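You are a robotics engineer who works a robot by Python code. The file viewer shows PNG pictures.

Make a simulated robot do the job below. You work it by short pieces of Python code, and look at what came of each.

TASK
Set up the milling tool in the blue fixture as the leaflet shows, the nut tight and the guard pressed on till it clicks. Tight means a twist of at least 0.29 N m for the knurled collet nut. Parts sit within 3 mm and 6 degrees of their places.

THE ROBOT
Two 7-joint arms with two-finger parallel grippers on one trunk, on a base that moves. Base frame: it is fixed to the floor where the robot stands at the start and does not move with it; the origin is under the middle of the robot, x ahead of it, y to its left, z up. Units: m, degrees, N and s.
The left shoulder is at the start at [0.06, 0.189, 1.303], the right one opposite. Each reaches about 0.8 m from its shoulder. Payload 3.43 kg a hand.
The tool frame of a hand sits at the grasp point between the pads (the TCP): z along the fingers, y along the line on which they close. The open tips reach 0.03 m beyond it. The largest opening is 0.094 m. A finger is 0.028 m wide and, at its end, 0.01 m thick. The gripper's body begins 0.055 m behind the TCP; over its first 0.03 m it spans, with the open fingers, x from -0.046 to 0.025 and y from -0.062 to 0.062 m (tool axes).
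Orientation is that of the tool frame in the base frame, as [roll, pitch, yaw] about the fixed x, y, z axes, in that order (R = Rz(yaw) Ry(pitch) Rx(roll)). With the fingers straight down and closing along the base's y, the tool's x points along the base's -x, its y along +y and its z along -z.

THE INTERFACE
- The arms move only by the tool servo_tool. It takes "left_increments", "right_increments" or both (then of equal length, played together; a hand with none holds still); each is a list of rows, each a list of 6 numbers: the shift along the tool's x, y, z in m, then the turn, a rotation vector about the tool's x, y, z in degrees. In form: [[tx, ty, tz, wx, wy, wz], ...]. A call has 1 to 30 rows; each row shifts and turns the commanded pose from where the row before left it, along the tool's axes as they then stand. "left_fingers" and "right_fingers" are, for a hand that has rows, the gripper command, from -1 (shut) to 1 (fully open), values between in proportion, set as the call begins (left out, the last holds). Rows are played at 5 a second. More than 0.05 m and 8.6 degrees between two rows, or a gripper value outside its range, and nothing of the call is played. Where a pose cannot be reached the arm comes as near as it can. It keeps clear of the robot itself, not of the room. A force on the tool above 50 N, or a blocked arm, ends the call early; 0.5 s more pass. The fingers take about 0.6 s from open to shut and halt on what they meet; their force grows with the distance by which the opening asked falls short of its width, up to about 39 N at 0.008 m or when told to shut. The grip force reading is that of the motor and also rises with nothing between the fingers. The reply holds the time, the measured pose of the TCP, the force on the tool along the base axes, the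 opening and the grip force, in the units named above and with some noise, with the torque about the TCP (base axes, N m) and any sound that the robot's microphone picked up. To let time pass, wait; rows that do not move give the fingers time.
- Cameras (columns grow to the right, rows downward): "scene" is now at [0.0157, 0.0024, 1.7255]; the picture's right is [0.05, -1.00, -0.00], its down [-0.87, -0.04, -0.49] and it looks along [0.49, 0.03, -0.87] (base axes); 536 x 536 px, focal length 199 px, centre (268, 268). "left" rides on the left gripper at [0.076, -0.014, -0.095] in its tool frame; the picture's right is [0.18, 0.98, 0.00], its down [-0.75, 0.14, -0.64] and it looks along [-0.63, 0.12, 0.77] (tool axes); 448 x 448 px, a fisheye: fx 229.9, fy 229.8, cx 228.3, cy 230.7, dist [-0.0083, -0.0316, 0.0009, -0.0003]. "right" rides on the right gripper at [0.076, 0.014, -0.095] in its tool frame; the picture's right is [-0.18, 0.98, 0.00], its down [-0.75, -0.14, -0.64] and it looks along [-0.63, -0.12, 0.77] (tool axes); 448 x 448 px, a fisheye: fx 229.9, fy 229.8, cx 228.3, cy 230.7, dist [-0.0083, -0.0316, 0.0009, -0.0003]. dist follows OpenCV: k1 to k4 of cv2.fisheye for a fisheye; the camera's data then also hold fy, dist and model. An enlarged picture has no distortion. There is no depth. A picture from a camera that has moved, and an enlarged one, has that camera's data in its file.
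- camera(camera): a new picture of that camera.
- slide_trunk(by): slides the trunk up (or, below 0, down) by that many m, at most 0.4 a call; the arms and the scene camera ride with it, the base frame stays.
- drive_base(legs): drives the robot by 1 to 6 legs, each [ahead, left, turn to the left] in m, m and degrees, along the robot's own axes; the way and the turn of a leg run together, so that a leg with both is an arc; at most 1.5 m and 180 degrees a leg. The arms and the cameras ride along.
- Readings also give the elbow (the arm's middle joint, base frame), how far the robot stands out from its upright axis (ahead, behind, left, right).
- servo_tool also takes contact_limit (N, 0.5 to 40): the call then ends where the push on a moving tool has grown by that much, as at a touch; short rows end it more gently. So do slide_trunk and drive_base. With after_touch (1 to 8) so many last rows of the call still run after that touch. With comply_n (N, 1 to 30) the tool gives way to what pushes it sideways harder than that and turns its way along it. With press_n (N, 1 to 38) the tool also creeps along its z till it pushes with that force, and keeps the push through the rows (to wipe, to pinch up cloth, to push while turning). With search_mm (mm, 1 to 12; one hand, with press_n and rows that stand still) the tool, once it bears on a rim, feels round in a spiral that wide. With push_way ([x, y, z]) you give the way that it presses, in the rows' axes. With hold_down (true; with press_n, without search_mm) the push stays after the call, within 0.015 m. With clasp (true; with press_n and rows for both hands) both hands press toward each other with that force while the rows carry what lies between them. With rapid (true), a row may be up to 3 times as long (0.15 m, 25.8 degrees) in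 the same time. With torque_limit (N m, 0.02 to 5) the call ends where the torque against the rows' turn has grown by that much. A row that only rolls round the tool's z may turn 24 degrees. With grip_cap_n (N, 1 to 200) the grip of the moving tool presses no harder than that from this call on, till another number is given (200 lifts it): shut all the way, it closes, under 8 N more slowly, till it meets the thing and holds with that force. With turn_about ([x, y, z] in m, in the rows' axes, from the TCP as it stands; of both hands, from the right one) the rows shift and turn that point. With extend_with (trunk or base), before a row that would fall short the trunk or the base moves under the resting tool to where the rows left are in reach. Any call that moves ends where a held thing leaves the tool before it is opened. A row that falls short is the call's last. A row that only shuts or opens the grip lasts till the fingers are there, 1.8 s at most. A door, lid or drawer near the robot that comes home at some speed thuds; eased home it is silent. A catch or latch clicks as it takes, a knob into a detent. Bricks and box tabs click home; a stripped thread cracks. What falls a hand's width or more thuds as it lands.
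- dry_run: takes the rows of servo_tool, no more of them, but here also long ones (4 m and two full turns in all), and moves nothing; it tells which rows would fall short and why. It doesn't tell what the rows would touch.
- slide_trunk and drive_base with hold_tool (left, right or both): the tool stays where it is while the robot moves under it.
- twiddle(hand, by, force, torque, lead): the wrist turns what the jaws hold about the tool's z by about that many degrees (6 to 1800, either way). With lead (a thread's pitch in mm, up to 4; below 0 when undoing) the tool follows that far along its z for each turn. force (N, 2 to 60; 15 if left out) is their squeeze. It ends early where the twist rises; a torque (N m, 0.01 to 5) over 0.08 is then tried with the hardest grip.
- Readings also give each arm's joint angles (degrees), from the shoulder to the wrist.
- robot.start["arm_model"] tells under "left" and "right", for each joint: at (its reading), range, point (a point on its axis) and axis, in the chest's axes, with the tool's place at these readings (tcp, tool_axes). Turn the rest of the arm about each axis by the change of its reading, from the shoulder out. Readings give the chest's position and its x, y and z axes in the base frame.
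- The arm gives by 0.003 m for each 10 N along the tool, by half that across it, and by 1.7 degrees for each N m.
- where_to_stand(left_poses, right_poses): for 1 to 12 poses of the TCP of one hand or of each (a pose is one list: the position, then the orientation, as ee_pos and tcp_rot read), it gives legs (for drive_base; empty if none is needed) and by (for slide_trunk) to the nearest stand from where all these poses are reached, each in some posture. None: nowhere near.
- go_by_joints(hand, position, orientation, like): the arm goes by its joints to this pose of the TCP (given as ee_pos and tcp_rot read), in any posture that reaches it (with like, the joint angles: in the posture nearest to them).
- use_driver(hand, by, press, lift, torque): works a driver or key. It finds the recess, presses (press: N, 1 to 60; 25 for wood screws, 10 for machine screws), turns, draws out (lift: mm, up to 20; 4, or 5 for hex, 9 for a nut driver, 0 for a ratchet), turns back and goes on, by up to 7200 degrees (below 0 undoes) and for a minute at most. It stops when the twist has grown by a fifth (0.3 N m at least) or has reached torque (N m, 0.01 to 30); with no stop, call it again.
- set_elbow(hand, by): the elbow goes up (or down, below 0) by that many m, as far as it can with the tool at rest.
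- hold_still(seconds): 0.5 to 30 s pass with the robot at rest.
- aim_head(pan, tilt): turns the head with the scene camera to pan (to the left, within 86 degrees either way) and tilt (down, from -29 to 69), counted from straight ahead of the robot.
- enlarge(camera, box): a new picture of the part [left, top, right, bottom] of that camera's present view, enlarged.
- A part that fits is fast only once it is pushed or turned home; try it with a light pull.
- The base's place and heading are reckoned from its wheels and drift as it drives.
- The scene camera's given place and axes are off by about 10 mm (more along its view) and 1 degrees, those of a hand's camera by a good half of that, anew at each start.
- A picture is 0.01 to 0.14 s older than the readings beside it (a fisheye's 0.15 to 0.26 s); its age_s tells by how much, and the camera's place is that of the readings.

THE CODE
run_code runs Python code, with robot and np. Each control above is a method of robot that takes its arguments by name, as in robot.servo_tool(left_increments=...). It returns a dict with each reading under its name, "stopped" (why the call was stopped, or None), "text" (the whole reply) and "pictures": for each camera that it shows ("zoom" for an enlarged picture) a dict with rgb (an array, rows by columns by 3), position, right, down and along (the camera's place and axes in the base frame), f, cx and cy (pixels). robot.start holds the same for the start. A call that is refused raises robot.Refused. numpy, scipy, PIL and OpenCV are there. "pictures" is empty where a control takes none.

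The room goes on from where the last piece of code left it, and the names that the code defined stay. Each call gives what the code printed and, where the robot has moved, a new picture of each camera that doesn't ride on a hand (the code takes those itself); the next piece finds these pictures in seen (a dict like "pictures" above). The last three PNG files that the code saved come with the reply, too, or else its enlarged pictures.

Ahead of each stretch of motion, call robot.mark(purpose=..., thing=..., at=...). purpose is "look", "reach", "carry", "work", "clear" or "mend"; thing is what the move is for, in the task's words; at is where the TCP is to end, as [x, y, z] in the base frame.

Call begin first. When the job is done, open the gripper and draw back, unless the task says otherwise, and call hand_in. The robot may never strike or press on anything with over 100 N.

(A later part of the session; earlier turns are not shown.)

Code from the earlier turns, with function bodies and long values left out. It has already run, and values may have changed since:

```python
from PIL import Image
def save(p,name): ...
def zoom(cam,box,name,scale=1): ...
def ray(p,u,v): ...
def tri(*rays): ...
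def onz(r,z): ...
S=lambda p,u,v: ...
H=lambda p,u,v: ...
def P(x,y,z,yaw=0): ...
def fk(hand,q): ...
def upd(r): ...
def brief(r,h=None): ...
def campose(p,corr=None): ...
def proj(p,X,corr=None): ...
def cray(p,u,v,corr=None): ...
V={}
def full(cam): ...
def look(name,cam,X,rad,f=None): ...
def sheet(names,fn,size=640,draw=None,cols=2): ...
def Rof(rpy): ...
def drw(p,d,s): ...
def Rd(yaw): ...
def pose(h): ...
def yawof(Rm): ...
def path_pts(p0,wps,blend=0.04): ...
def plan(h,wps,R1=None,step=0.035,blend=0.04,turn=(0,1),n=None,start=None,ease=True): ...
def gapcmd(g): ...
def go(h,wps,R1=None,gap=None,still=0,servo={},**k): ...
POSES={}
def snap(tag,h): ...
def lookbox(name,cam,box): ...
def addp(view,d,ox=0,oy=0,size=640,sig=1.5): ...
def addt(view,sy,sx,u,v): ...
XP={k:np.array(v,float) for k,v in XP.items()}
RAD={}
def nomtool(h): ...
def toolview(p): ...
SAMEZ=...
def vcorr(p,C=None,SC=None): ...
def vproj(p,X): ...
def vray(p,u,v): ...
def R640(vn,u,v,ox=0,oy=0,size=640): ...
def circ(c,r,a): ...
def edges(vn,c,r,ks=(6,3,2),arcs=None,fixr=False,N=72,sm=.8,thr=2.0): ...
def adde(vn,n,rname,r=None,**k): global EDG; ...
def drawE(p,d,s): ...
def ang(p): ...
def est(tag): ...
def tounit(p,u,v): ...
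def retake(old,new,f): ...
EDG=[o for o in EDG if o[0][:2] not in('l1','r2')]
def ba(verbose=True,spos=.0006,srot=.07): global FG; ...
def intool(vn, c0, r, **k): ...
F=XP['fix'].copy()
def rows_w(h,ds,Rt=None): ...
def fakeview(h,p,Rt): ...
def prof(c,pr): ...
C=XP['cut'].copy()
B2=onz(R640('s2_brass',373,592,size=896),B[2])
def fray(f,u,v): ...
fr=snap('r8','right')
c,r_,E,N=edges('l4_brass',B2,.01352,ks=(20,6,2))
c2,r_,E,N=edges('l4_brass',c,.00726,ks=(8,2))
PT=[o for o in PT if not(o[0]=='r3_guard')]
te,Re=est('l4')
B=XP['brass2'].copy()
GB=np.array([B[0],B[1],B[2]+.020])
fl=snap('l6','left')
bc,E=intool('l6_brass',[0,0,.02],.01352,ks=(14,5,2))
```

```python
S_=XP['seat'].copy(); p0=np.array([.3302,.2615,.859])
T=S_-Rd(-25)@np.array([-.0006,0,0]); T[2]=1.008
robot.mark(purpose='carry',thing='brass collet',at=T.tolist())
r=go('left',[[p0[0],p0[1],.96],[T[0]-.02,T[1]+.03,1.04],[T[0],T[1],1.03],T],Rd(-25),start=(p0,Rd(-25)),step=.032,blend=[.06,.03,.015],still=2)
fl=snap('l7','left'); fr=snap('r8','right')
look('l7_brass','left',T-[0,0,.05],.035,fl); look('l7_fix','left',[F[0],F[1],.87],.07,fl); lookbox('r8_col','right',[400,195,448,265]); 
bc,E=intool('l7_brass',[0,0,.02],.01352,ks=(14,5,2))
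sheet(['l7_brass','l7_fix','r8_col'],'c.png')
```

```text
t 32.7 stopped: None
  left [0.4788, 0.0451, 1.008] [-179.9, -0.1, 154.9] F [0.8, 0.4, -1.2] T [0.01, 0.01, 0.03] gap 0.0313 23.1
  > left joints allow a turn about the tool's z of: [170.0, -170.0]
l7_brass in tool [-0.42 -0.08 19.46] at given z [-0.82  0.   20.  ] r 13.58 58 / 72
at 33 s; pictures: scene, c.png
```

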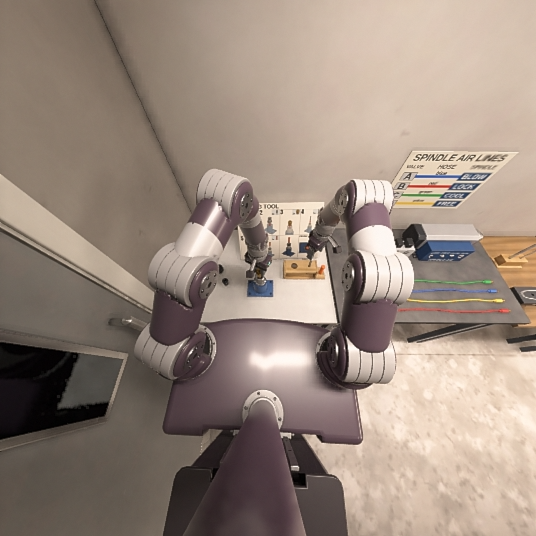

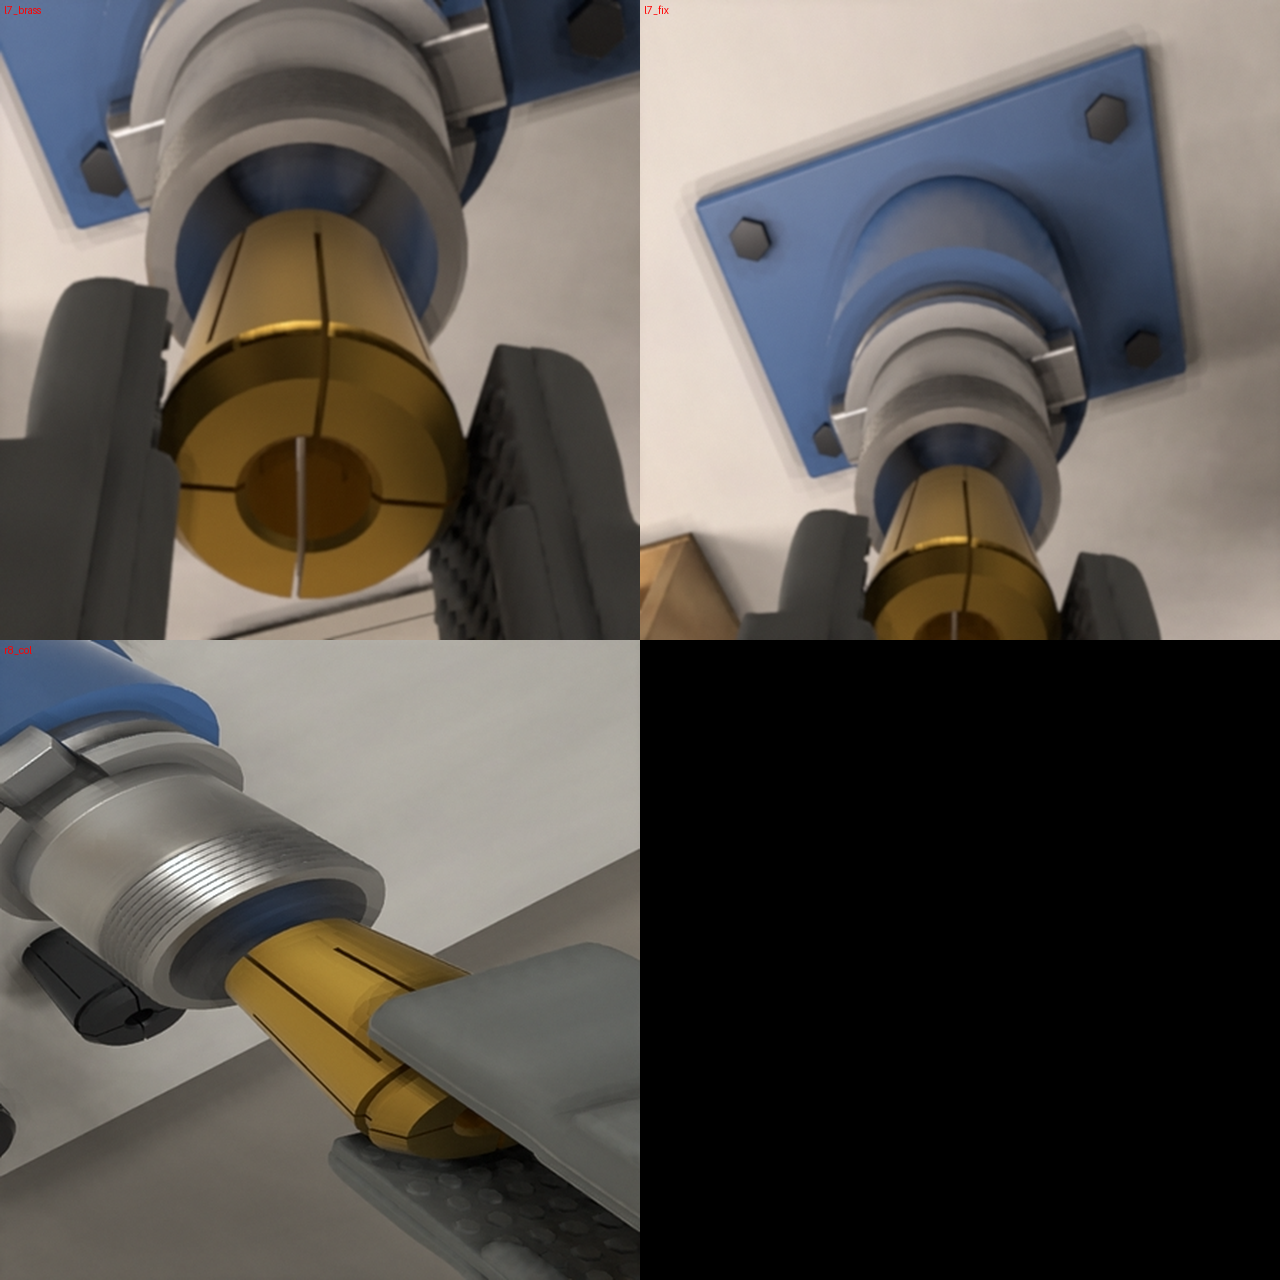

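```python
addp('l7_fix',dict(bNR=(749,240),bNL=(1106,119),bFL=(1143,350)),ox=640,sig=2)
adde('l7_brass','seat','holdi',ks=(12,4,2),arcs=[(60,250)])
ba(verbose=['fix','seat'])
te,Re=est('l7'); print(te,POSES['l7'][0])
cw=te+Re@np.array([-.0006,0,.0197]); d=XP['seat']-cw; print('offset',d*1000)
dz=XP['seat'][2]+.0318-te[2]
robot.mark(purpose='carry',thing='brass collet',at=(te+[d[0],d[1],dz]).tolist())
ds=[[d[0]/2,d[1]/2,dz*.2]]*2+[[0,0,dz*.2]]*2+[[0,0,dz*.12],[0,0,dz*.08],[0,0,0]]
r=brief(robot.servo_tool(left_increments=rows_w('left',ds),contact_limit=5),'left')
lookbox('r8_col','right',[400,195,448,265]); fl=snap('l8','left'); look('l8_brass','left',[F[0],F[1],.945],.035,fl)
sheet(['l8_brass','r8_col'],'c.png')
```

```text
l7_brass holdi d [-0.8 -0.7] r 16.23 38 / 38
cost 121.4 n 1857 worst [('r0_fix', 'fixi', 2.6), ('r0_fix', 'kL', 2.3), ('r0_fix', 'fixo', 1.9), ('r1_fix', 'fixo', 1.9), ('s0_hold', 'rB', 1.8)]
  fix [0.4788 0.0438 0.8855] [0.4 0.3 1.1]
  seat [0.4793 0.044  0.9415] [0.4 0.3 1.1]
 rad {'fixo': 31.9, 'fixi': 17.42, 'holdi': 16.17, 'brassi': 7.24} fg [0.0138 0.0299 0.0009]
  left [-2.6 -6.4 -3.4] [-0.25  0.03  0.1 ] sd [0.3 0.7 1. ] [0.11 0.09 0.07]
  right [-3.  -2.4  0.6] [ 0.37 -0.73 -0.06] sd [0.2 0.7 1. ] [0.09 0.08 0.06]
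  scene [  8.8   4.4 -11.1] [-0.35  0.51  0.09] sd [2.1 2.2 1.7] [0.14 0.13 0.09]
 stops {'l0': [-0.6, -1.1, 1.8], 'l2': [0.5, -0.5, -0.1], 'l4': [0.1, 0.0, 0.1], 'l7': [0.7, 0.5, 0.4], 'r0': [-0.2, 0.1, 2.0], 'r1': [-0.1, -2.1, 0.3], 'r3': [-0.5, -0.4, -1.4], 'r5': [-0.0, 0.1, -0.9], 'r8': [-0.1, 0.3, 0.0], 's0': [0.1, 0.1, 0.0], 's4': [-0.1, -0.1, -0.1]}
[0.4785 0.044  1.0082] [0.4788 0.0451 1.008 ]
offset [  0.2663   0.3006 -46.9956]
t 34.6 stopped: None
  left [0.4805, 0.045, 0.9715] [-179.9, -0.1, 154.9] F [0.2, 0.5, -1.6] T [0.01, 0.04, 0.0] gap 0.0313 23.0
  > left joints allow a turn about the tool's z of: [170.0, -170.0]
at 35 s; pictures: scene, c.png
```

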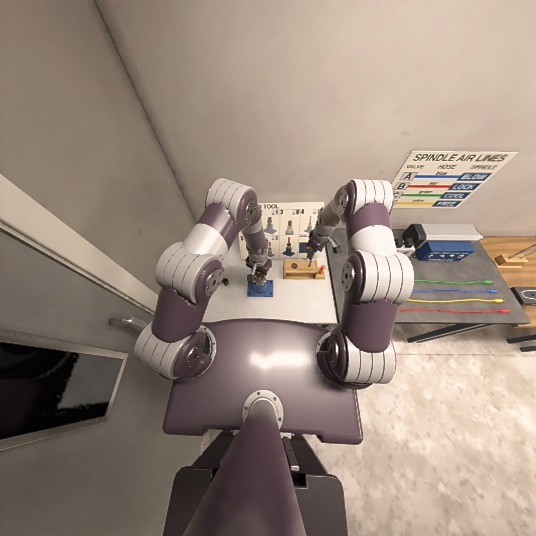

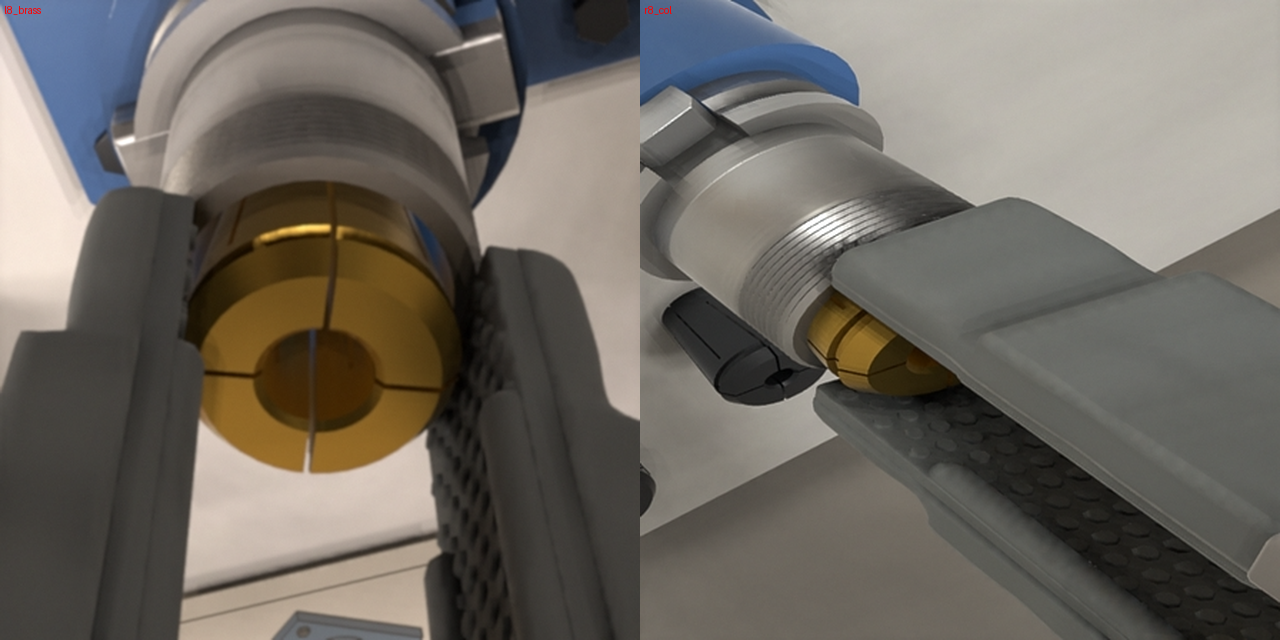

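```python
N_=XP['nut'].copy()
def fakeview(h,p,Rt):
    f=dict(POSES['r5' if h=='right' else 'l2'][3]); tn,Rn=nomtool(h); f['position']=np.array(p)+Rt@tn; f['right'],f['down'],f['along']=(Rt@Rn).T; return f
for yaw in(-45,-55,-65):
    f=fakeview('left',[N_[0],N_[1],1.03],Rd(yaw)); print(yaw,proj(f,[[F[0],F[1],.94],[F[0],F[1],.98],[F[0],F[1],1.03]]).round().tolist())
robot.mark(purpose='clear',thing='brass collet',at=[N_[0],N_[1],1.03])
p0=te+[d[0],d[1],dz]
rows=[[0]*6]*2+plan('left',[[p0[0],p0[1],1.03],[N_[0],N_[1],1.03]],Rd(-55),start=(p0,Rd(-25)),step=.035,blend=.03,turn=(.15,1))+[[0]*6]*2
r=brief(robot.servo_tool(left_increments=rows,left_fingers=gapcmd(.068),grip_cap_n=200),'left')
fl=snap('l9','left'); fr=snap('r8','right'); fs=full('scene')
look('l9_col','left',[F[0],F[1],.94],.03,fl); lookbox('r8_col','right',[400,195,448,250]); look('s5_col','scene',[F[0],F[1],.92],.05,fs); look('l9_nut','left',N_-[0,0,.01],.04,fl); look('l9_fix','left',[F[0],F[1],.85],.075,fl)
sheet(['l9_col','r8_col','s5_col','l9_fix'],'a.png'); sheet(['l9_nut','r8_cut'],'b.png')
Image.fromarray(fl['rgb']).resize((896,896),Image.LANCZOS).save('c.png')
```

```text
-45 [[45.0, 219.0], [30.0, 240.0], [12.0, 269.0]]
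-55 [[63.0, 243.0], [50.0, 264.0], [34.0, 294.0]]
-65 [[83.0, 263.0], [73.0, 284.0], [60.0, 315.0]]
t 38.8 stopped: None
  left [0.5763, 0.273, 1.0286] [179.9, 0.2, 124.9] F [0.1, -0.7, 0.3] T [0.01, 0.01, -0.01] gap 0.0682 0.1
  > left joints allow a turn about the tool's z of: [100.0, -240.0]
at 39 s; pictures: scene, a.png, b.png, c.png
```

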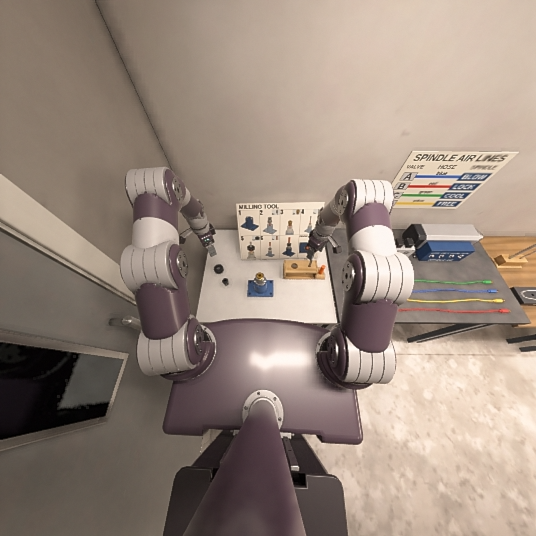

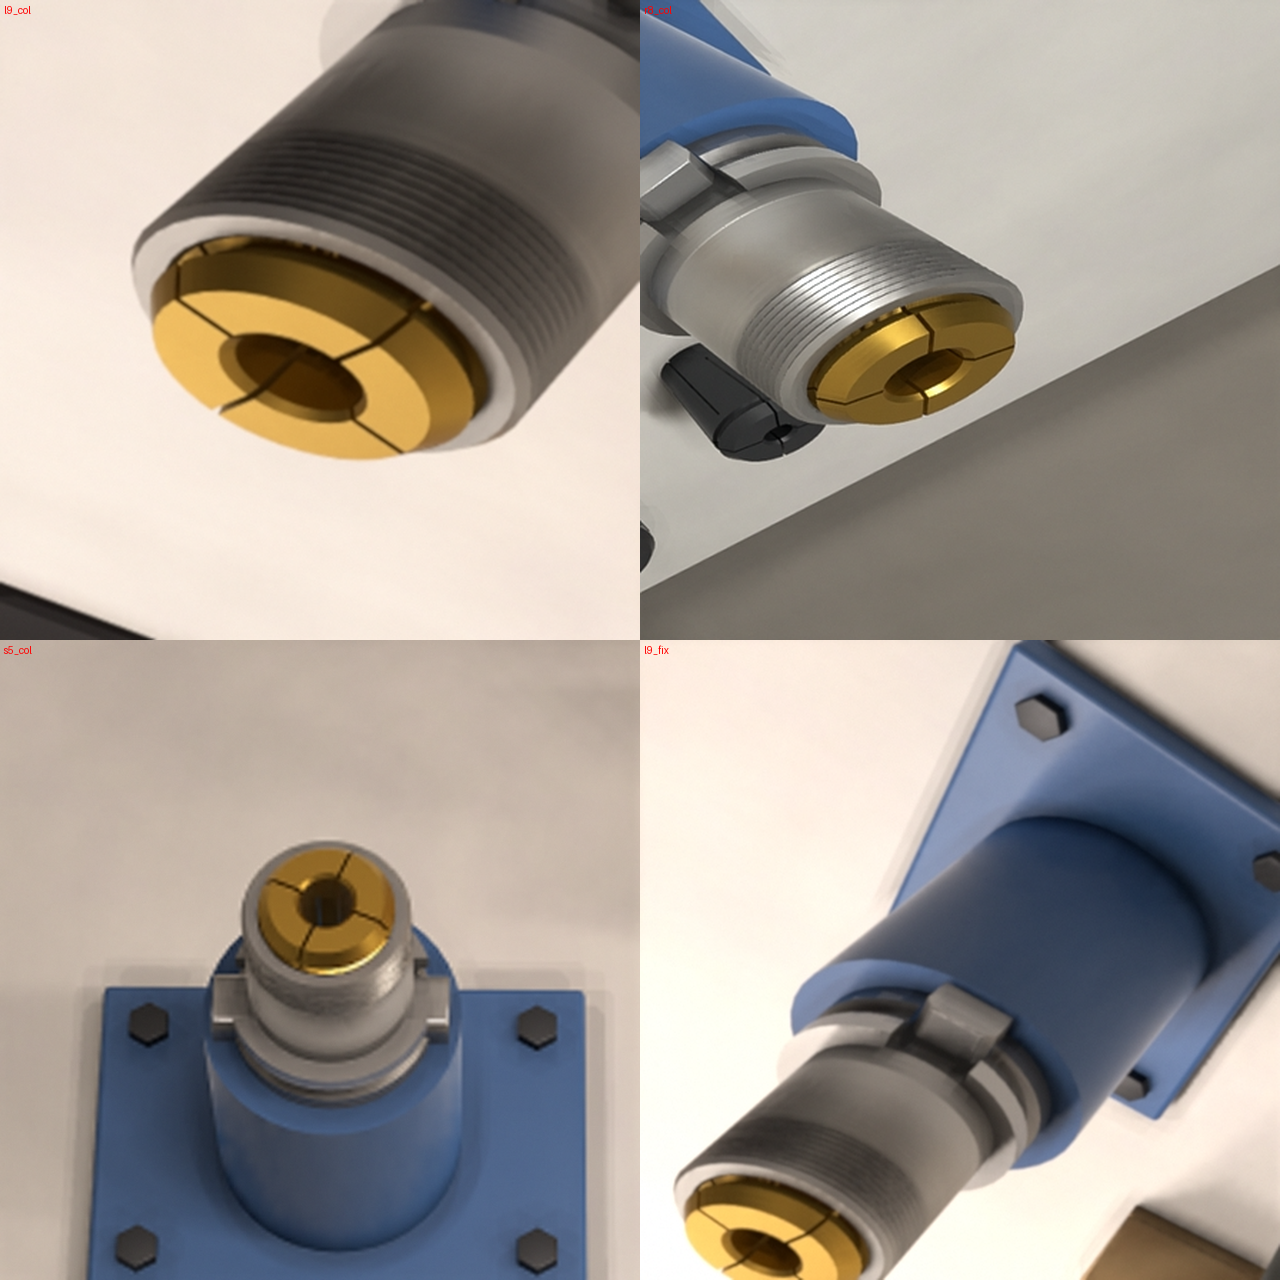

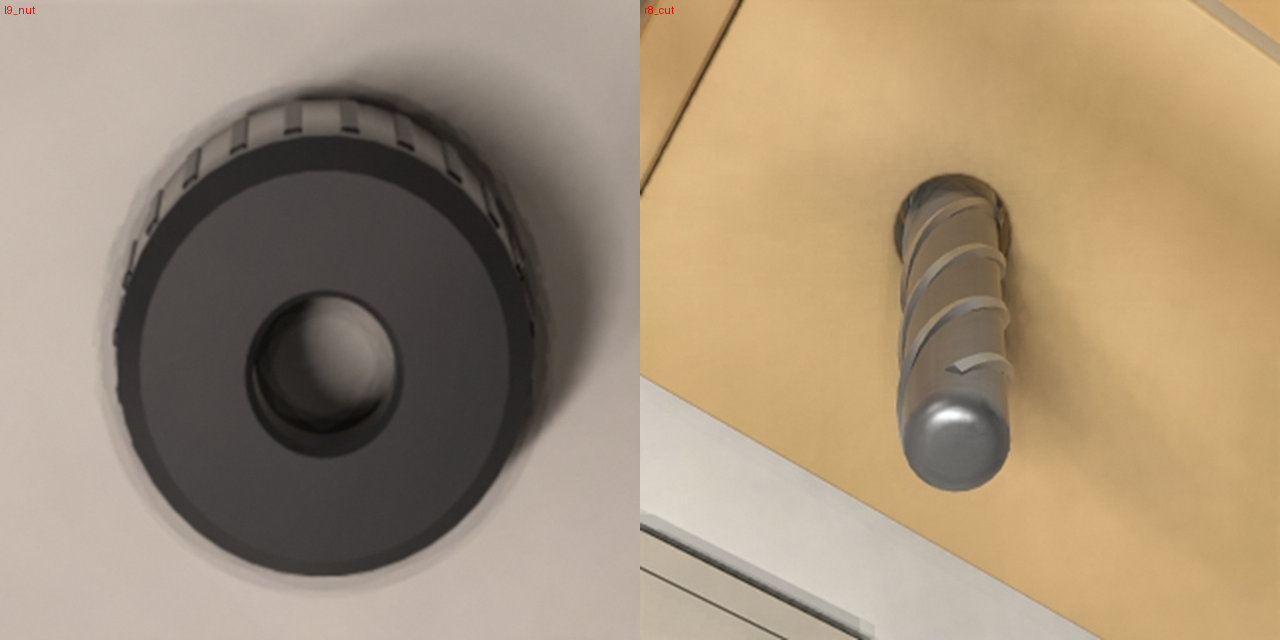

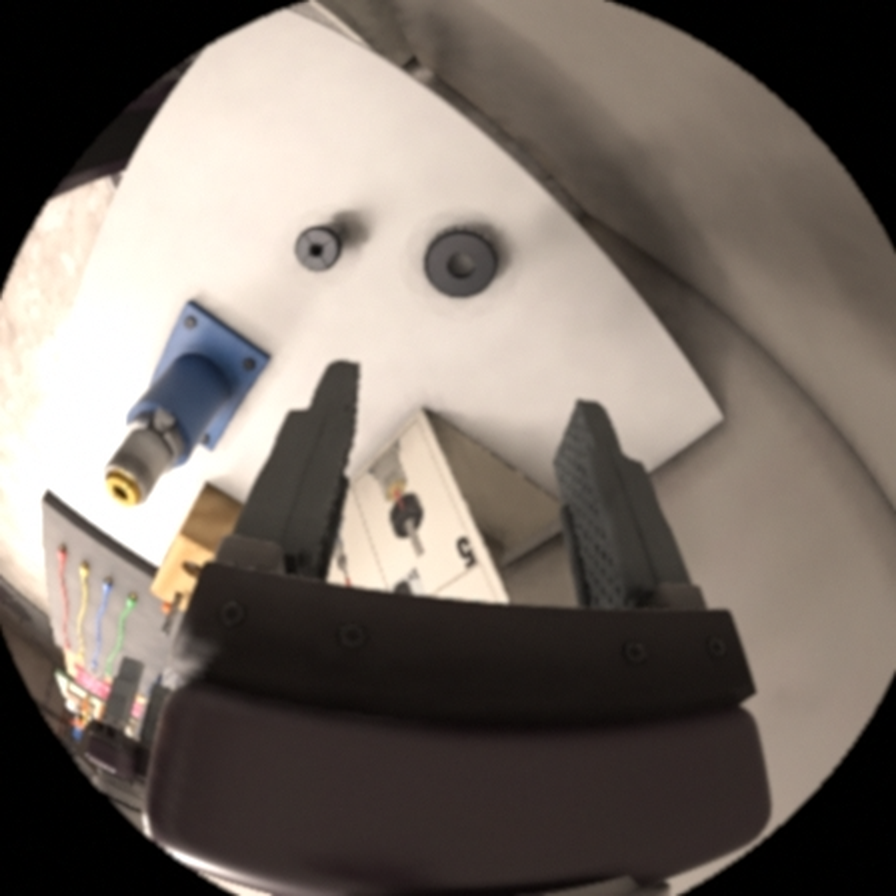

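```python
XP['col']=XP['seat']+[0,0,.005]
addp('l9_fix',dict(bNR=(1038,719)),ox=640,oy=640,sig=2.5)
addp('s5_col',dict(bFL=(148,1023),bFR=(537,1026),bNL=(136,1247),bNR=(537,1249)),oy=640)
addp('l9_col',dict(col=(291,378)),sig=5); addp('r8_col',dict(col=(924,374)),ox=640,sig=4); addp('s5_col',dict(col=(326,899)),oy=640,sig=3)
addp('l9_nut',dict(nut=(325,375)),sig=2)
addp('r8_cut',dict(cut=(956,445),chole=(952,233)),ox=640,sig=3)
ba(verbose=False)
RAD['brasso']=.01352
for vn in('l9_col','r8_col','s5_col'):
    adde(vn,'col','brassi',ks=(5,3,2)); 
adde('l9_nut','nut','nuti',.009,ks=(10,4,2)); adde('l9_nut','nut','nutt',.022,ks=(10,4,2))
del RAD['brasso']
ba(verbose=['fix','seat','col','nut','cut','chole','guard'])
C=XP['cut'].copy()
for vn in('r8_cut','r3_cut','r1_cut'):
    az=np.degrees(np.arctan2(*(C-V[vn]['position'])[1::-1]))
    c,r_,E,N=edges(vn,C-[0,0,.002],.0057,ks=(8,4,2),arcs=[(az-85,az+85)],N=120); print(vn,((c-C)*1000).round(2),round(r_*1000,2),len(E),N)
c,r_,E,N=edges('l9_nut',XP['nut']-[0,0,.003],.025,ks=(10,4,2)); print('nut outer',((c-XP['nut'])*1000).round(2),r_,len(E))
sheet(['l9_col','r8_col','s5_col','l9_nut'],'a.png',draw=drawE)
sheet(['r8_cut','r3_cut','r1_cut','r0_cut'],'b.png',draw=prof(C,[(.0057,-.002),(.0057,-.056),(.0075,-.056),(.006,-.13)]))
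```

```text
l9_col brassi d [-0.2 -0.6] r 7.25 68 / 72
r8_col brassi d [ 0.2 -0.3] r 7.25 66 / 72
s5_col brassi d [-0.1  0.8] r 7.15 60 / 72
l9_nut nuti d [ 0.2 -0.7] r 9.15 43 / 72
l9_nut nutt d [ 0.2 -0.3] r 22.11 71 / 72
cost 427.6 n 2199 worst [('l9_fix', 'bNR', 110.3), ('r0_fix', 'fixi', 2.6), ('r0_fix', 'kL', 2.3), ('r0_fix', 'fixo', 1.9), ('r1_fix', 'fixo', 1.9)]
  fix [0.479  0.0436 0.8858] [0.4 0.3 1.1]
  cut [ 0.5776 -0.1947  0.9347] [0.5 0.4 1.2]
  chole [ 0.5782 -0.1948  0.8777] [0.5 0.5 1.2]
  guard [ 0.5806 -0.2655  0.8775] [0.9 1.  1.9]
  nut [0.5758 0.2715 0.8232] [0.5 0.4 1.3]
  seat [0.4793 0.044  0.942 ] [0.4 0.3 1.1]
  col [0.4788 0.043  0.9491] [0.4 0.4 1.1]
 rad {'fixo': 31.9, 'fixi': 17.42, 'holdi': 16.16, 'brassi': 7.24, 'nuti': 9.16, 'nutt': 22.06} fg [0.0138 0.0299 0.001 ]
  left [-2.5 -6.4 -3.6] [-0.27 -0.01  0.07] sd [0.3 0.7 1. ] [0.1  0.08 0.06]
  right [-2.9 -2.4  0.3] [ 0.34 -0.77 -0.03] sd [0.2 0.7 1. ] [0.09 0.08 0.06]
  scene [  9.    4.5 -11.1] [-0.33  0.52  0.12] sd [1.9 2.  1.7] [0.12 0.12 0.09]
 stops {'l0': [-0.7, -1.0, 2.0], 'l2': [0.3, -0.3, 0.1], 'l4': [0.1, 0.1, 0.2], 'l7': [0.7, 0.6, 0.4], 'l9': [-0.1, -1.0, -0.3], 'r0': [-0.2, 0.2, 1.9], 'r1': [-0.3, -1.9, 0.4], 'r3': [-0.7, -0.1, -1.3], 'r5': [-0.2, 0.2, -0.9], 'r8': [0.1, 0.1, -0.2], 's0': [0.0, 0.1, -0.0], 's4': [-0.1, -0.1, -0.1], 's5': [0.1, 0.0, 0.1]}
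r8_cut [ 0.94  0.56 -2.  ] 5.11 57 57
r3_cut [ 2.54 -1.95 -2.  ] 4.76 57 57
r1_cut [ 1.07 -0.66 -2.  ] 5.0 57 57
nut outer [ 0.03  0.22 -3.  ] 0.025019538452287434 64
at 39 s; pictures: a.png, b.png
```

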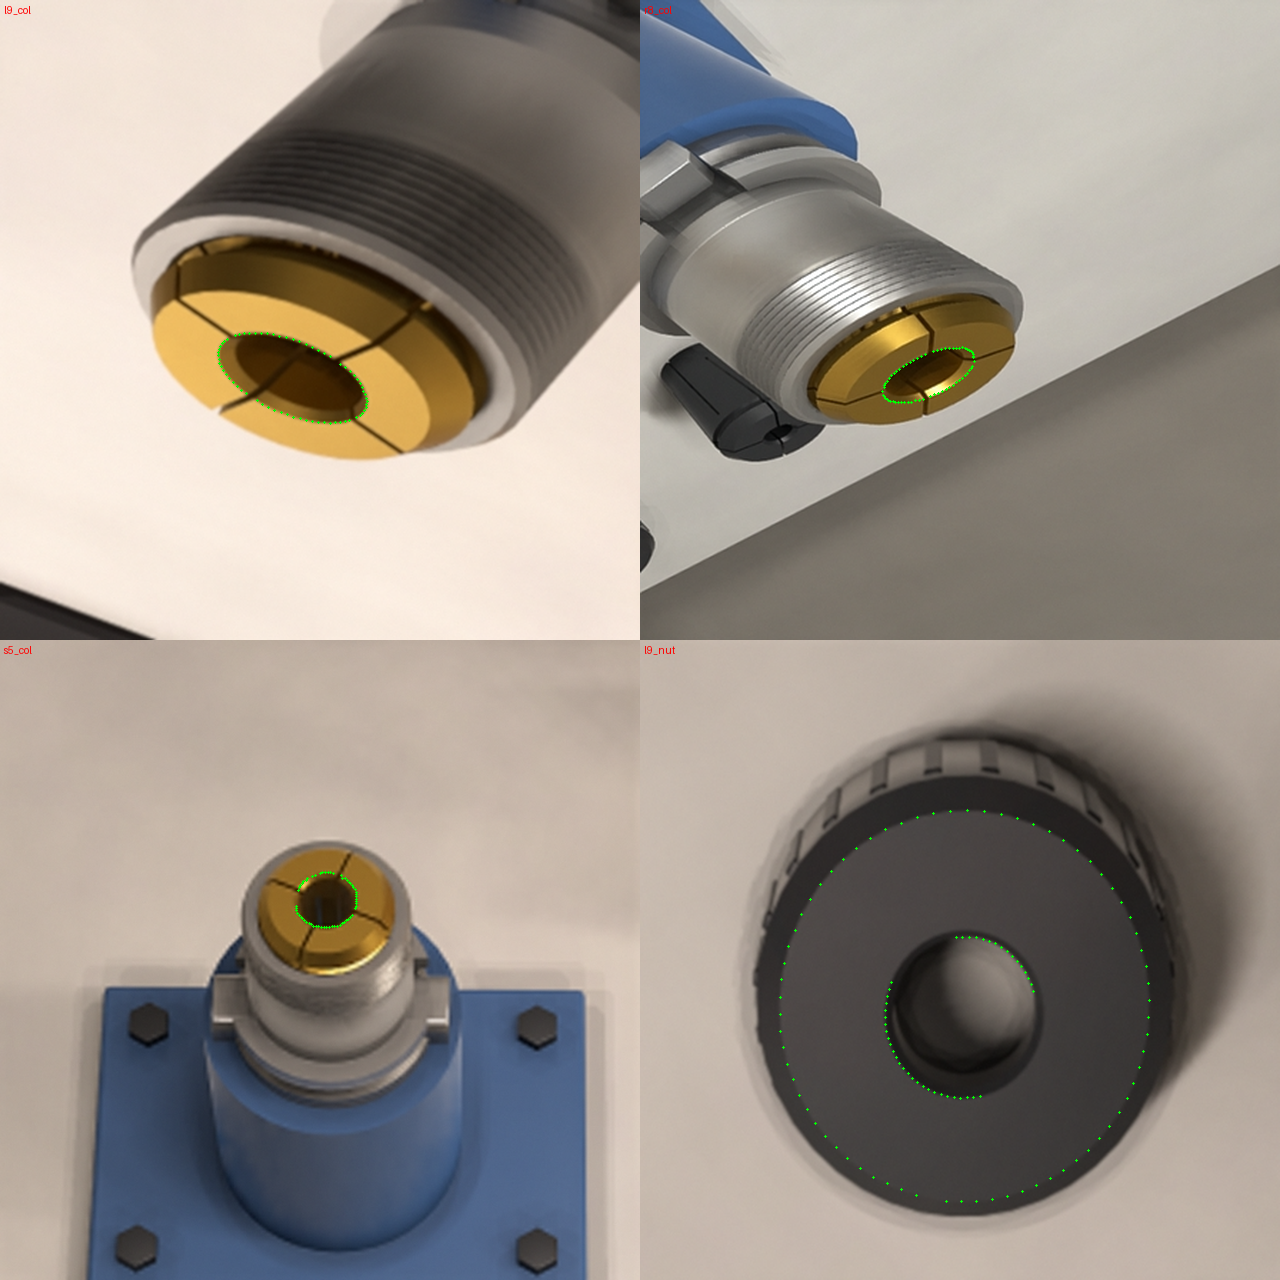

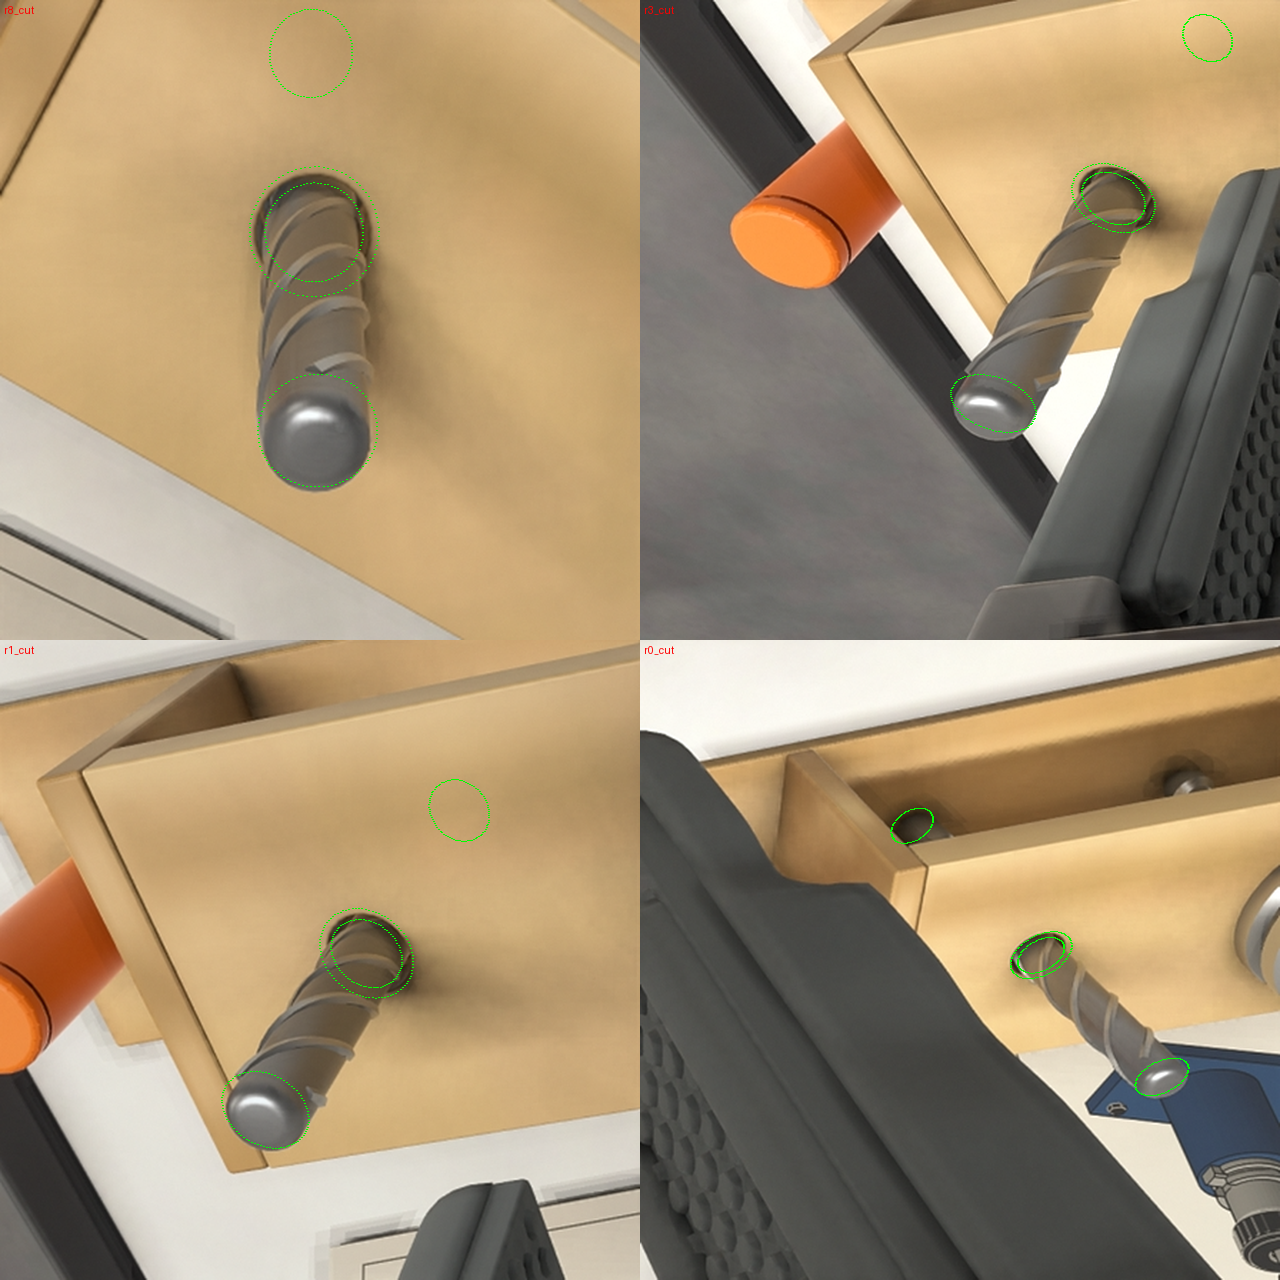

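```python
PT=[(o[0],'bNL')+o[2:] if o[0]=='l9_fix' else o for o in PT if o[1]!='col']
EDG=[e for e in EDG if e[2]!='nuti']; del RAD['nuti']
for vn in('l9_col','r8_col'):
    adde(vn,'col','brasso',.01352,ks=(4,3,2))
ba(verbose=['fix','seat','col','nut','cut','chole','guard'])
def multi(*fs_):
    def d_(p,d,s):
        for f_ in fs_: f_(p,d,s)
    return d_
sheet(['l9_col','r8_col','s5_col'],'a.png',draw=multi(prof(XP['col'],[(.00724,0),(.01352,0),(.016,-.004)]),prof(XP['seat'],[(.01616,0),(.0188,0)])))
```

```text
l9_col brasso d [-0.   0.1] r 13.52 68 / 72
r8_col brasso d [-0.  -0.1] r 13.48 63 / 72
cost 130.6 n 2281 worst [('r0_fix', 'fixi', 2.6), ('r0_fix', 'kL', 2.3), ('r1_fix', 'nut', 2.2), ('r0_fix', 'fixo', 1.9), ('r1_fix', 'fixo', 1.9)]
  fix [0.479  0.0437 0.8857] [0.4 0.3 1.1]
  cut [ 0.5777 -0.1947  0.9346] [0.5 0.4 1.2]
  chole [ 0.5782 -0.1947  0.8775] [0.5 0.5 1.2]
  guard [ 0.5807 -0.2655  0.8774] [0.9 1.  1.9]
  nut [0.5761 0.2719 0.8226] [0.5 0.4 1.3]
  seat [0.4794 0.0439 0.9418] [0.4 0.3 1.1]
  col [0.4789 0.0433 0.9487] [0.4 0.4 1.1]
 rad {'fixo': 31.9, 'fixi': 17.42, 'holdi': 16.17, 'brassi': 7.24, 'nutt': 22.08, 'brasso': 13.49} fg [0.0138 0.0299 0.001 ]
  left [-2.5 -6.4 -3.5] [-0.24  0.02  0.09] sd [0.2 0.7 1. ] [0.1  0.08 0.06]
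  right [-2.9 -2.4  0.4] [ 0.35 -0.76 -0.04] sd [0.2 0.7 1. ] [0.09 0.08 0.06]
  scene [  8.7   5.  -11.3] [-0.3   0.52  0.1 ] sd [1.9 2.  1.7] [0.12 0.12 0.09]
 stops {'l0': [-0.7, -0.9, 1.8], 'l2': [0.5, -0.3, -0.1], 'l4': [0.1, 0.2, 0.2], 'l7': [0.6, 0.7, 0.4], 'l9': [-0.2, -1.0, -0.1], 'r0': [-0.3, 0.2, 1.8], 'r1': [-0.2, -1.9, 0.4], 'r3': [-0.6, -0.2, -1.4], 'r5': [-0.1, 0.2, -0.9], 'r8': [0.0, 0.1, -0.1], 's0': [0.1, 0.1, -0.0], 's4': [-0.1, -0.1, -0.1], 's5': [0.0, 0.1, 0.1]}
at 39 s; pictures: a.png
```

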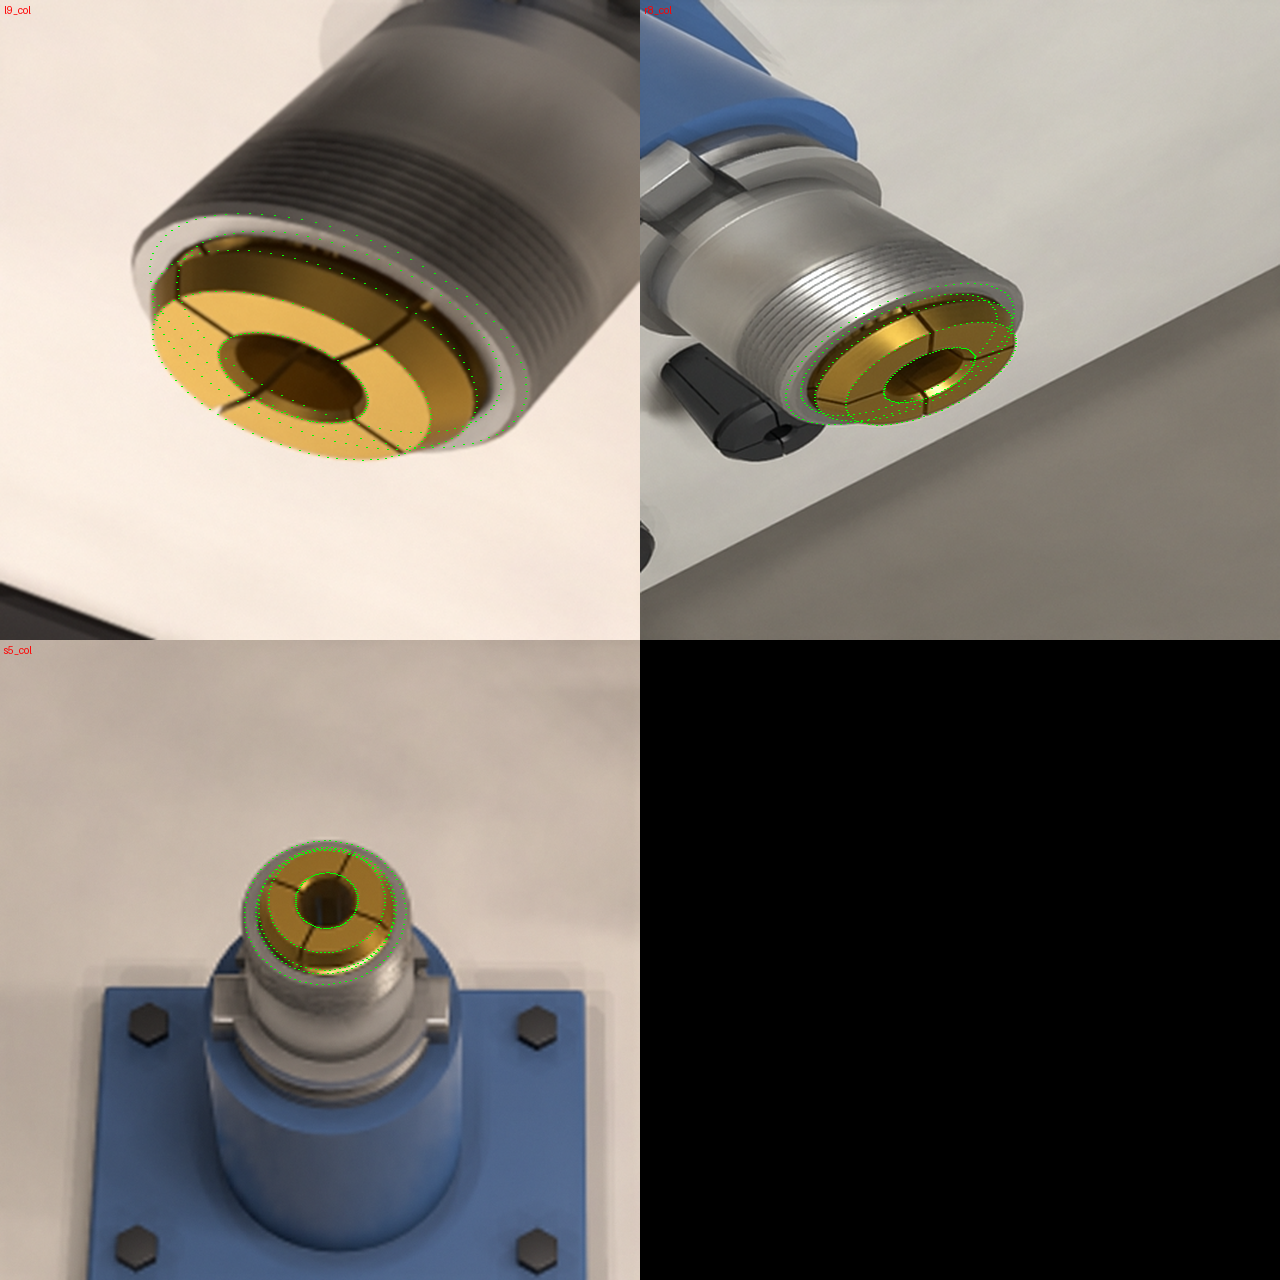

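```python
te,Re=est('r8'); GC=np.array([.578,-.1946,.925])
robot.mark(purpose='reach',thing='cutter',at=GC.tolist())
r=go('right',[[GC[0],GC[1],.98],GC],Rd(45),gap=.034,start=(te,Re),step=.022,blend=.02,still=2)
fr=snap('r9','right'); look('r9_cut','right',[GC[0],GC[1],.91],.04,fr)
sheet(['r9_cut'],'a.png',size=896,draw=prof(XP['cut'],[(.005,-.001),(.0057,-.057),(.0068,-.057)]))
print(est('r9')[0])
```

```text
t 40.6 stopped: None
  right [0.5795, -0.1928, 0.925] [-179.9, -0.2, -135.1] F [0.7, 0.2, -0.3] T [0.0, -0.01, 0.0] gap 0.0338 0.1
  > right joints allow a turn about the tool's z of: [210.0, -120.0]
[ 0.5793 -0.1927  0.9242]
at 41 s; pictures: scene, a.png
```

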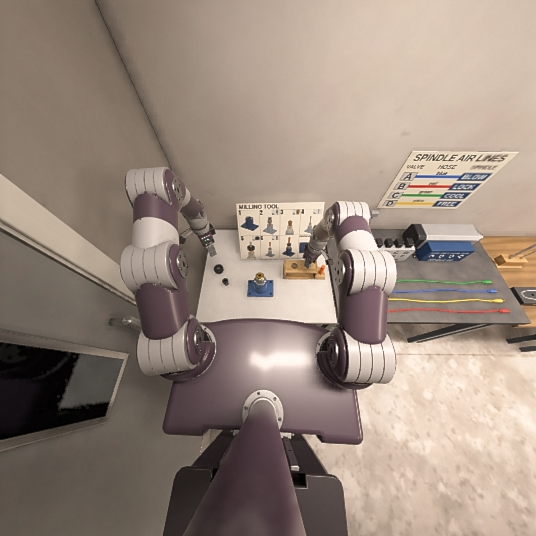

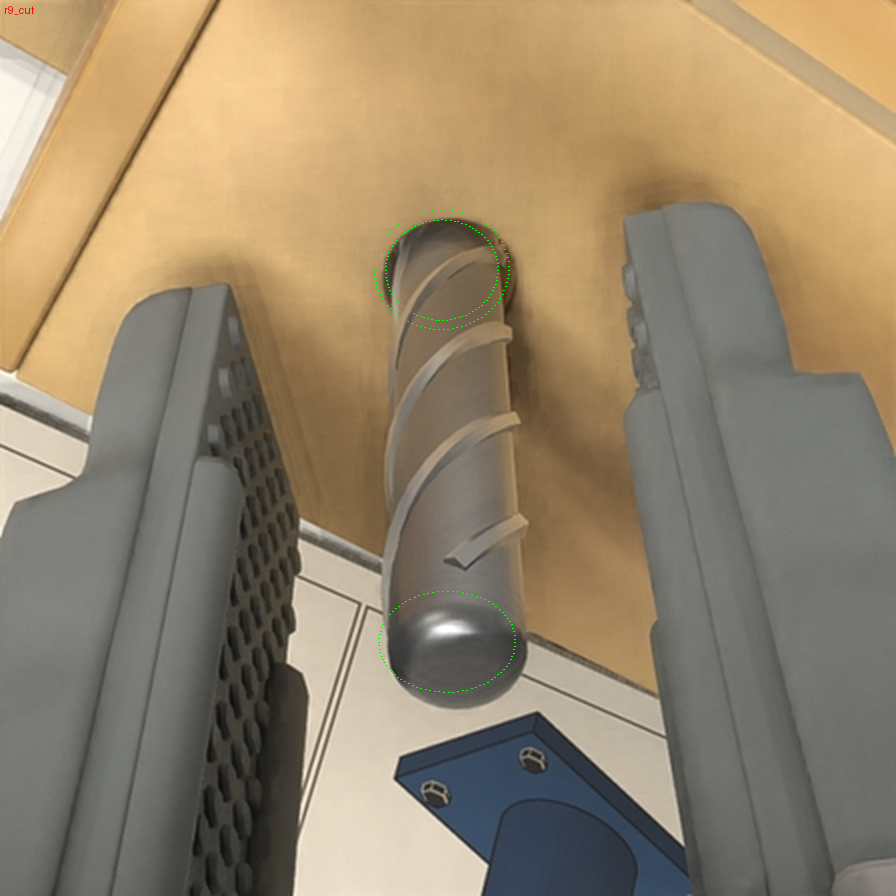

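```python
addp('r9_cut',dict(cut=(457,659),chole=(450,279)),size=896,sig=5)
adde('r8_cut','chole','chole',.0067,ks=(6,3,2),arcs=[(130,320)],N=100)
XP['chole']+= [0,0,0]
c,r_,E,N=edges('r9_cut',onz(R640('r9_cut',450,279,size=896),XP['chole'][2]),.0067,ks=(6,3,2),arcs=[(130,200),(250,320)],N=100); print(c,r_,len(E),N); EDG.append(('r9_cut','chole','chole',E))
ba(verbose=['cut','chole'])
te,Re=est('r9'); print(te); a=Re.T@(XP['cut']-te); b=Re.T@(XP['chole']-te); print(a*1000,b*1000)
```

```text
r8_cut chole d [-0.1  0.2] r 6.9 53 / 53
[ 0.578  -0.1934  0.8775] 0.006861415331887977 40 40
cost 133.3 n 2384 worst [('r0_fix', 'fixi', 2.6), ('r0_fix', 'kL', 2.3), ('r1_fix', 'nut', 2.2), ('r0_fix', 'fixo', 1.9), ('r1_fix', 'fixo', 1.9)]
  cut [ 0.5776 -0.1945  0.9347] [0.5 0.4 1.2]
  chole [ 0.578  -0.1943  0.8778] [0.5 0.4 1.2]
 rad {'fixo': 31.89, 'fixi': 17.42, 'holdi': 16.16, 'brassi': 7.24, 'nutt': 22.07, 'brasso': 13.48, 'chole': 6.85} fg [0.0138 0.0299 0.001 ]
  left [-2.6 -6.4 -3.6] [-0.24  0.02  0.09] sd [0.2 0.7 1. ] [0.1  0.08 0.06]
  right [-2.9 -2.4  0.3] [ 0.35 -0.76 -0.04] sd [0.2 0.7 0.9] [0.09 0.08 0.06]
  scene [  8.8   4.9 -11. ] [-0.31  0.51  0.1 ] sd [1.9 2.  1.6] [0.12 0.12 0.08]
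 stops {'l0': [-0.6, -0.9, 1.9], 'l2': [0.5, -0.2, -0.1], 'l4': [0.0, 0.2, 0.1], 'l7': [0.7, 0.7, 0.4], 'l9': [-0.2, -1.0, -0.1], 'r0': [0.0, 0.2, 1.9], 'r1': [-0.0, -1.9, 0.3], 'r3': [-0.4, -0.2, -1.5], 'r5': [-0.1, 0.3, -0.9], 'r8': [0.3, 0.2, 0.0], 'r9': [-0.6, -0.3, -0.1], 's0': [0.1, 0.1, -0.0], 's4': [-0.1, -0.1, -0.1], 's5': [0.0, 0.1, 0.1]}
[ 0.5794 -0.1935  0.924 ]
[  2.0396   0.4933 -10.6683] [ 1.399   0.5946 46.2004]
at 41 s; pictures: none, as the robot has not moved
```

```python
robot.mark(purpose='reach',thing='cutter',at=[.578,-.1944,.924])
r=brief(robot.servo_tool(right_increments=[[.0016,.0005,0,0,0,0]]+[[0]*6]*4,right_fingers=-1),'right')
fr=snap('r10','right'); look('r10_cut','right',[GC[0],GC[1],.91],.04,fr)
sheet(['r10_cut'],'a.png',size=896,draw=prof(XP['cut'],[(.005,-.001),(.0057,-.057),(.0068,-.057)]))
```

```text
t 41.7 stopped: None
  right [0.5775, -0.1948, 0.9244] [-179.9, -0.2, -135.1] F [0.1, 0.4, -0.5] T [0.04, -0.02, 0.01] gap 0.0109 38.8
  > right joints allow a turn about the tool's z of: [210.0, -120.0]
at 42 s; pictures: scene, a.png
```

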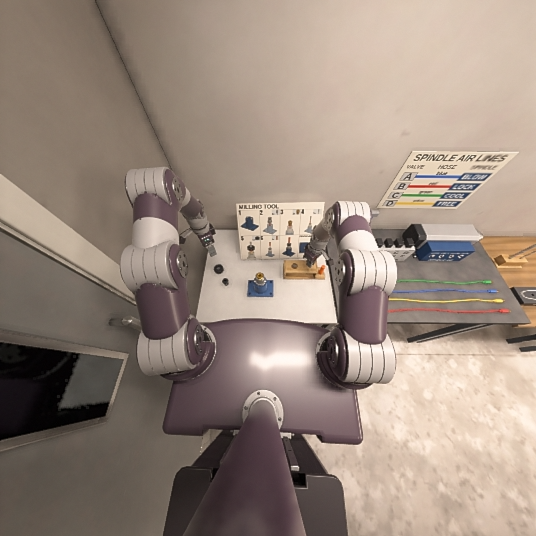

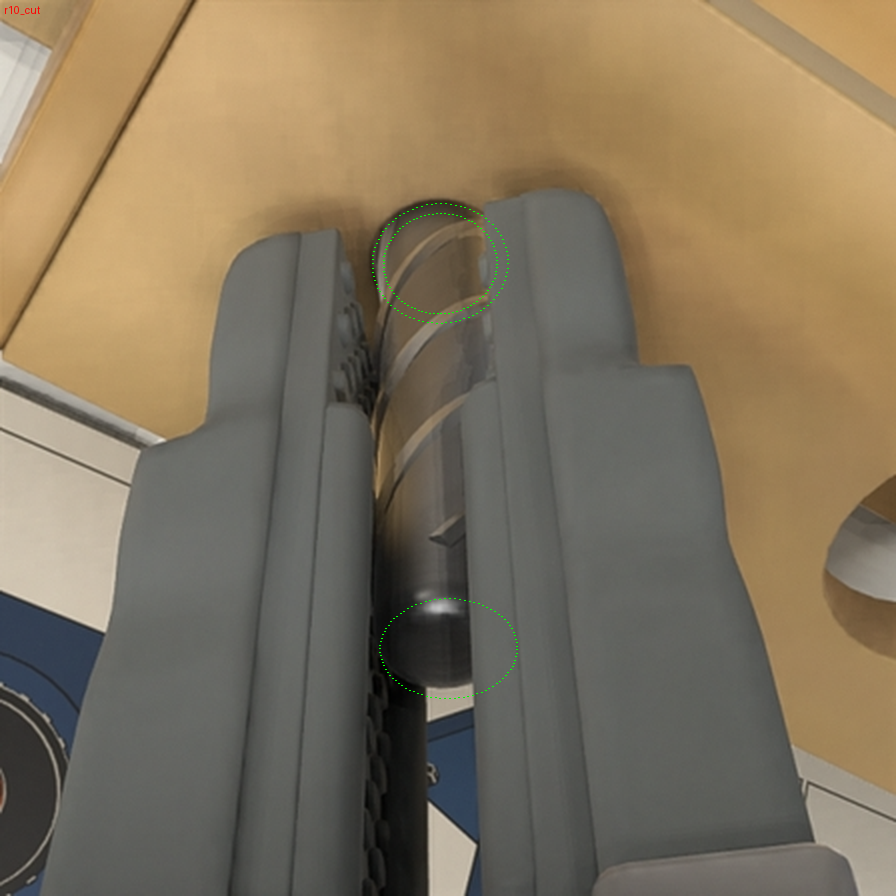

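```python
p0=np.array([.5778,-.1945,.924]); K=XP['col'].copy(); T=np.array([K[0],K[1],1.077])
robot.mark(purpose='carry',thing='cutter',at=T.tolist())
r=go('right',[[p0[0],p0[1],1.10],[T[0],T[1],1.10],T],Rd(45),start=(p0,pose('right')[1]),step=.028,blend=[.07,.022],still=3)
fr=snap('r11','right'); fl=snap('l9','left'); fs=full('scene')
look('r11_cut','right',K+[0,0,.012],.025,fr); look('r11_fix','right',[F[0],F[1],.86],.08,fr); look('l9_cut','left',K+[0,0,.015],.03,fl); look('l9_cutall','left',K+[0,0,.05],.06,fl); look('s6_cut','scene',K+[0,0,.02],.05,fs)
sheet(['r11_cut','l9_cut','s6_cut','l9_cutall'],'a.png'); sheet(['r11_fix'],'b.png')
```

```text
t 46.7 stopped: None
  right [0.4796, 0.0423, 1.0783] [-179.9, -0.1, -135.0] F [0.8, 0.2, -1.3] T [0.01, -0.01, 0.01] gap 0.0109 38.7
  > right joints allow a turn about the tool's z of: [180.0, -160.0]
at 47 s; pictures: scene, a.png, b.png
```

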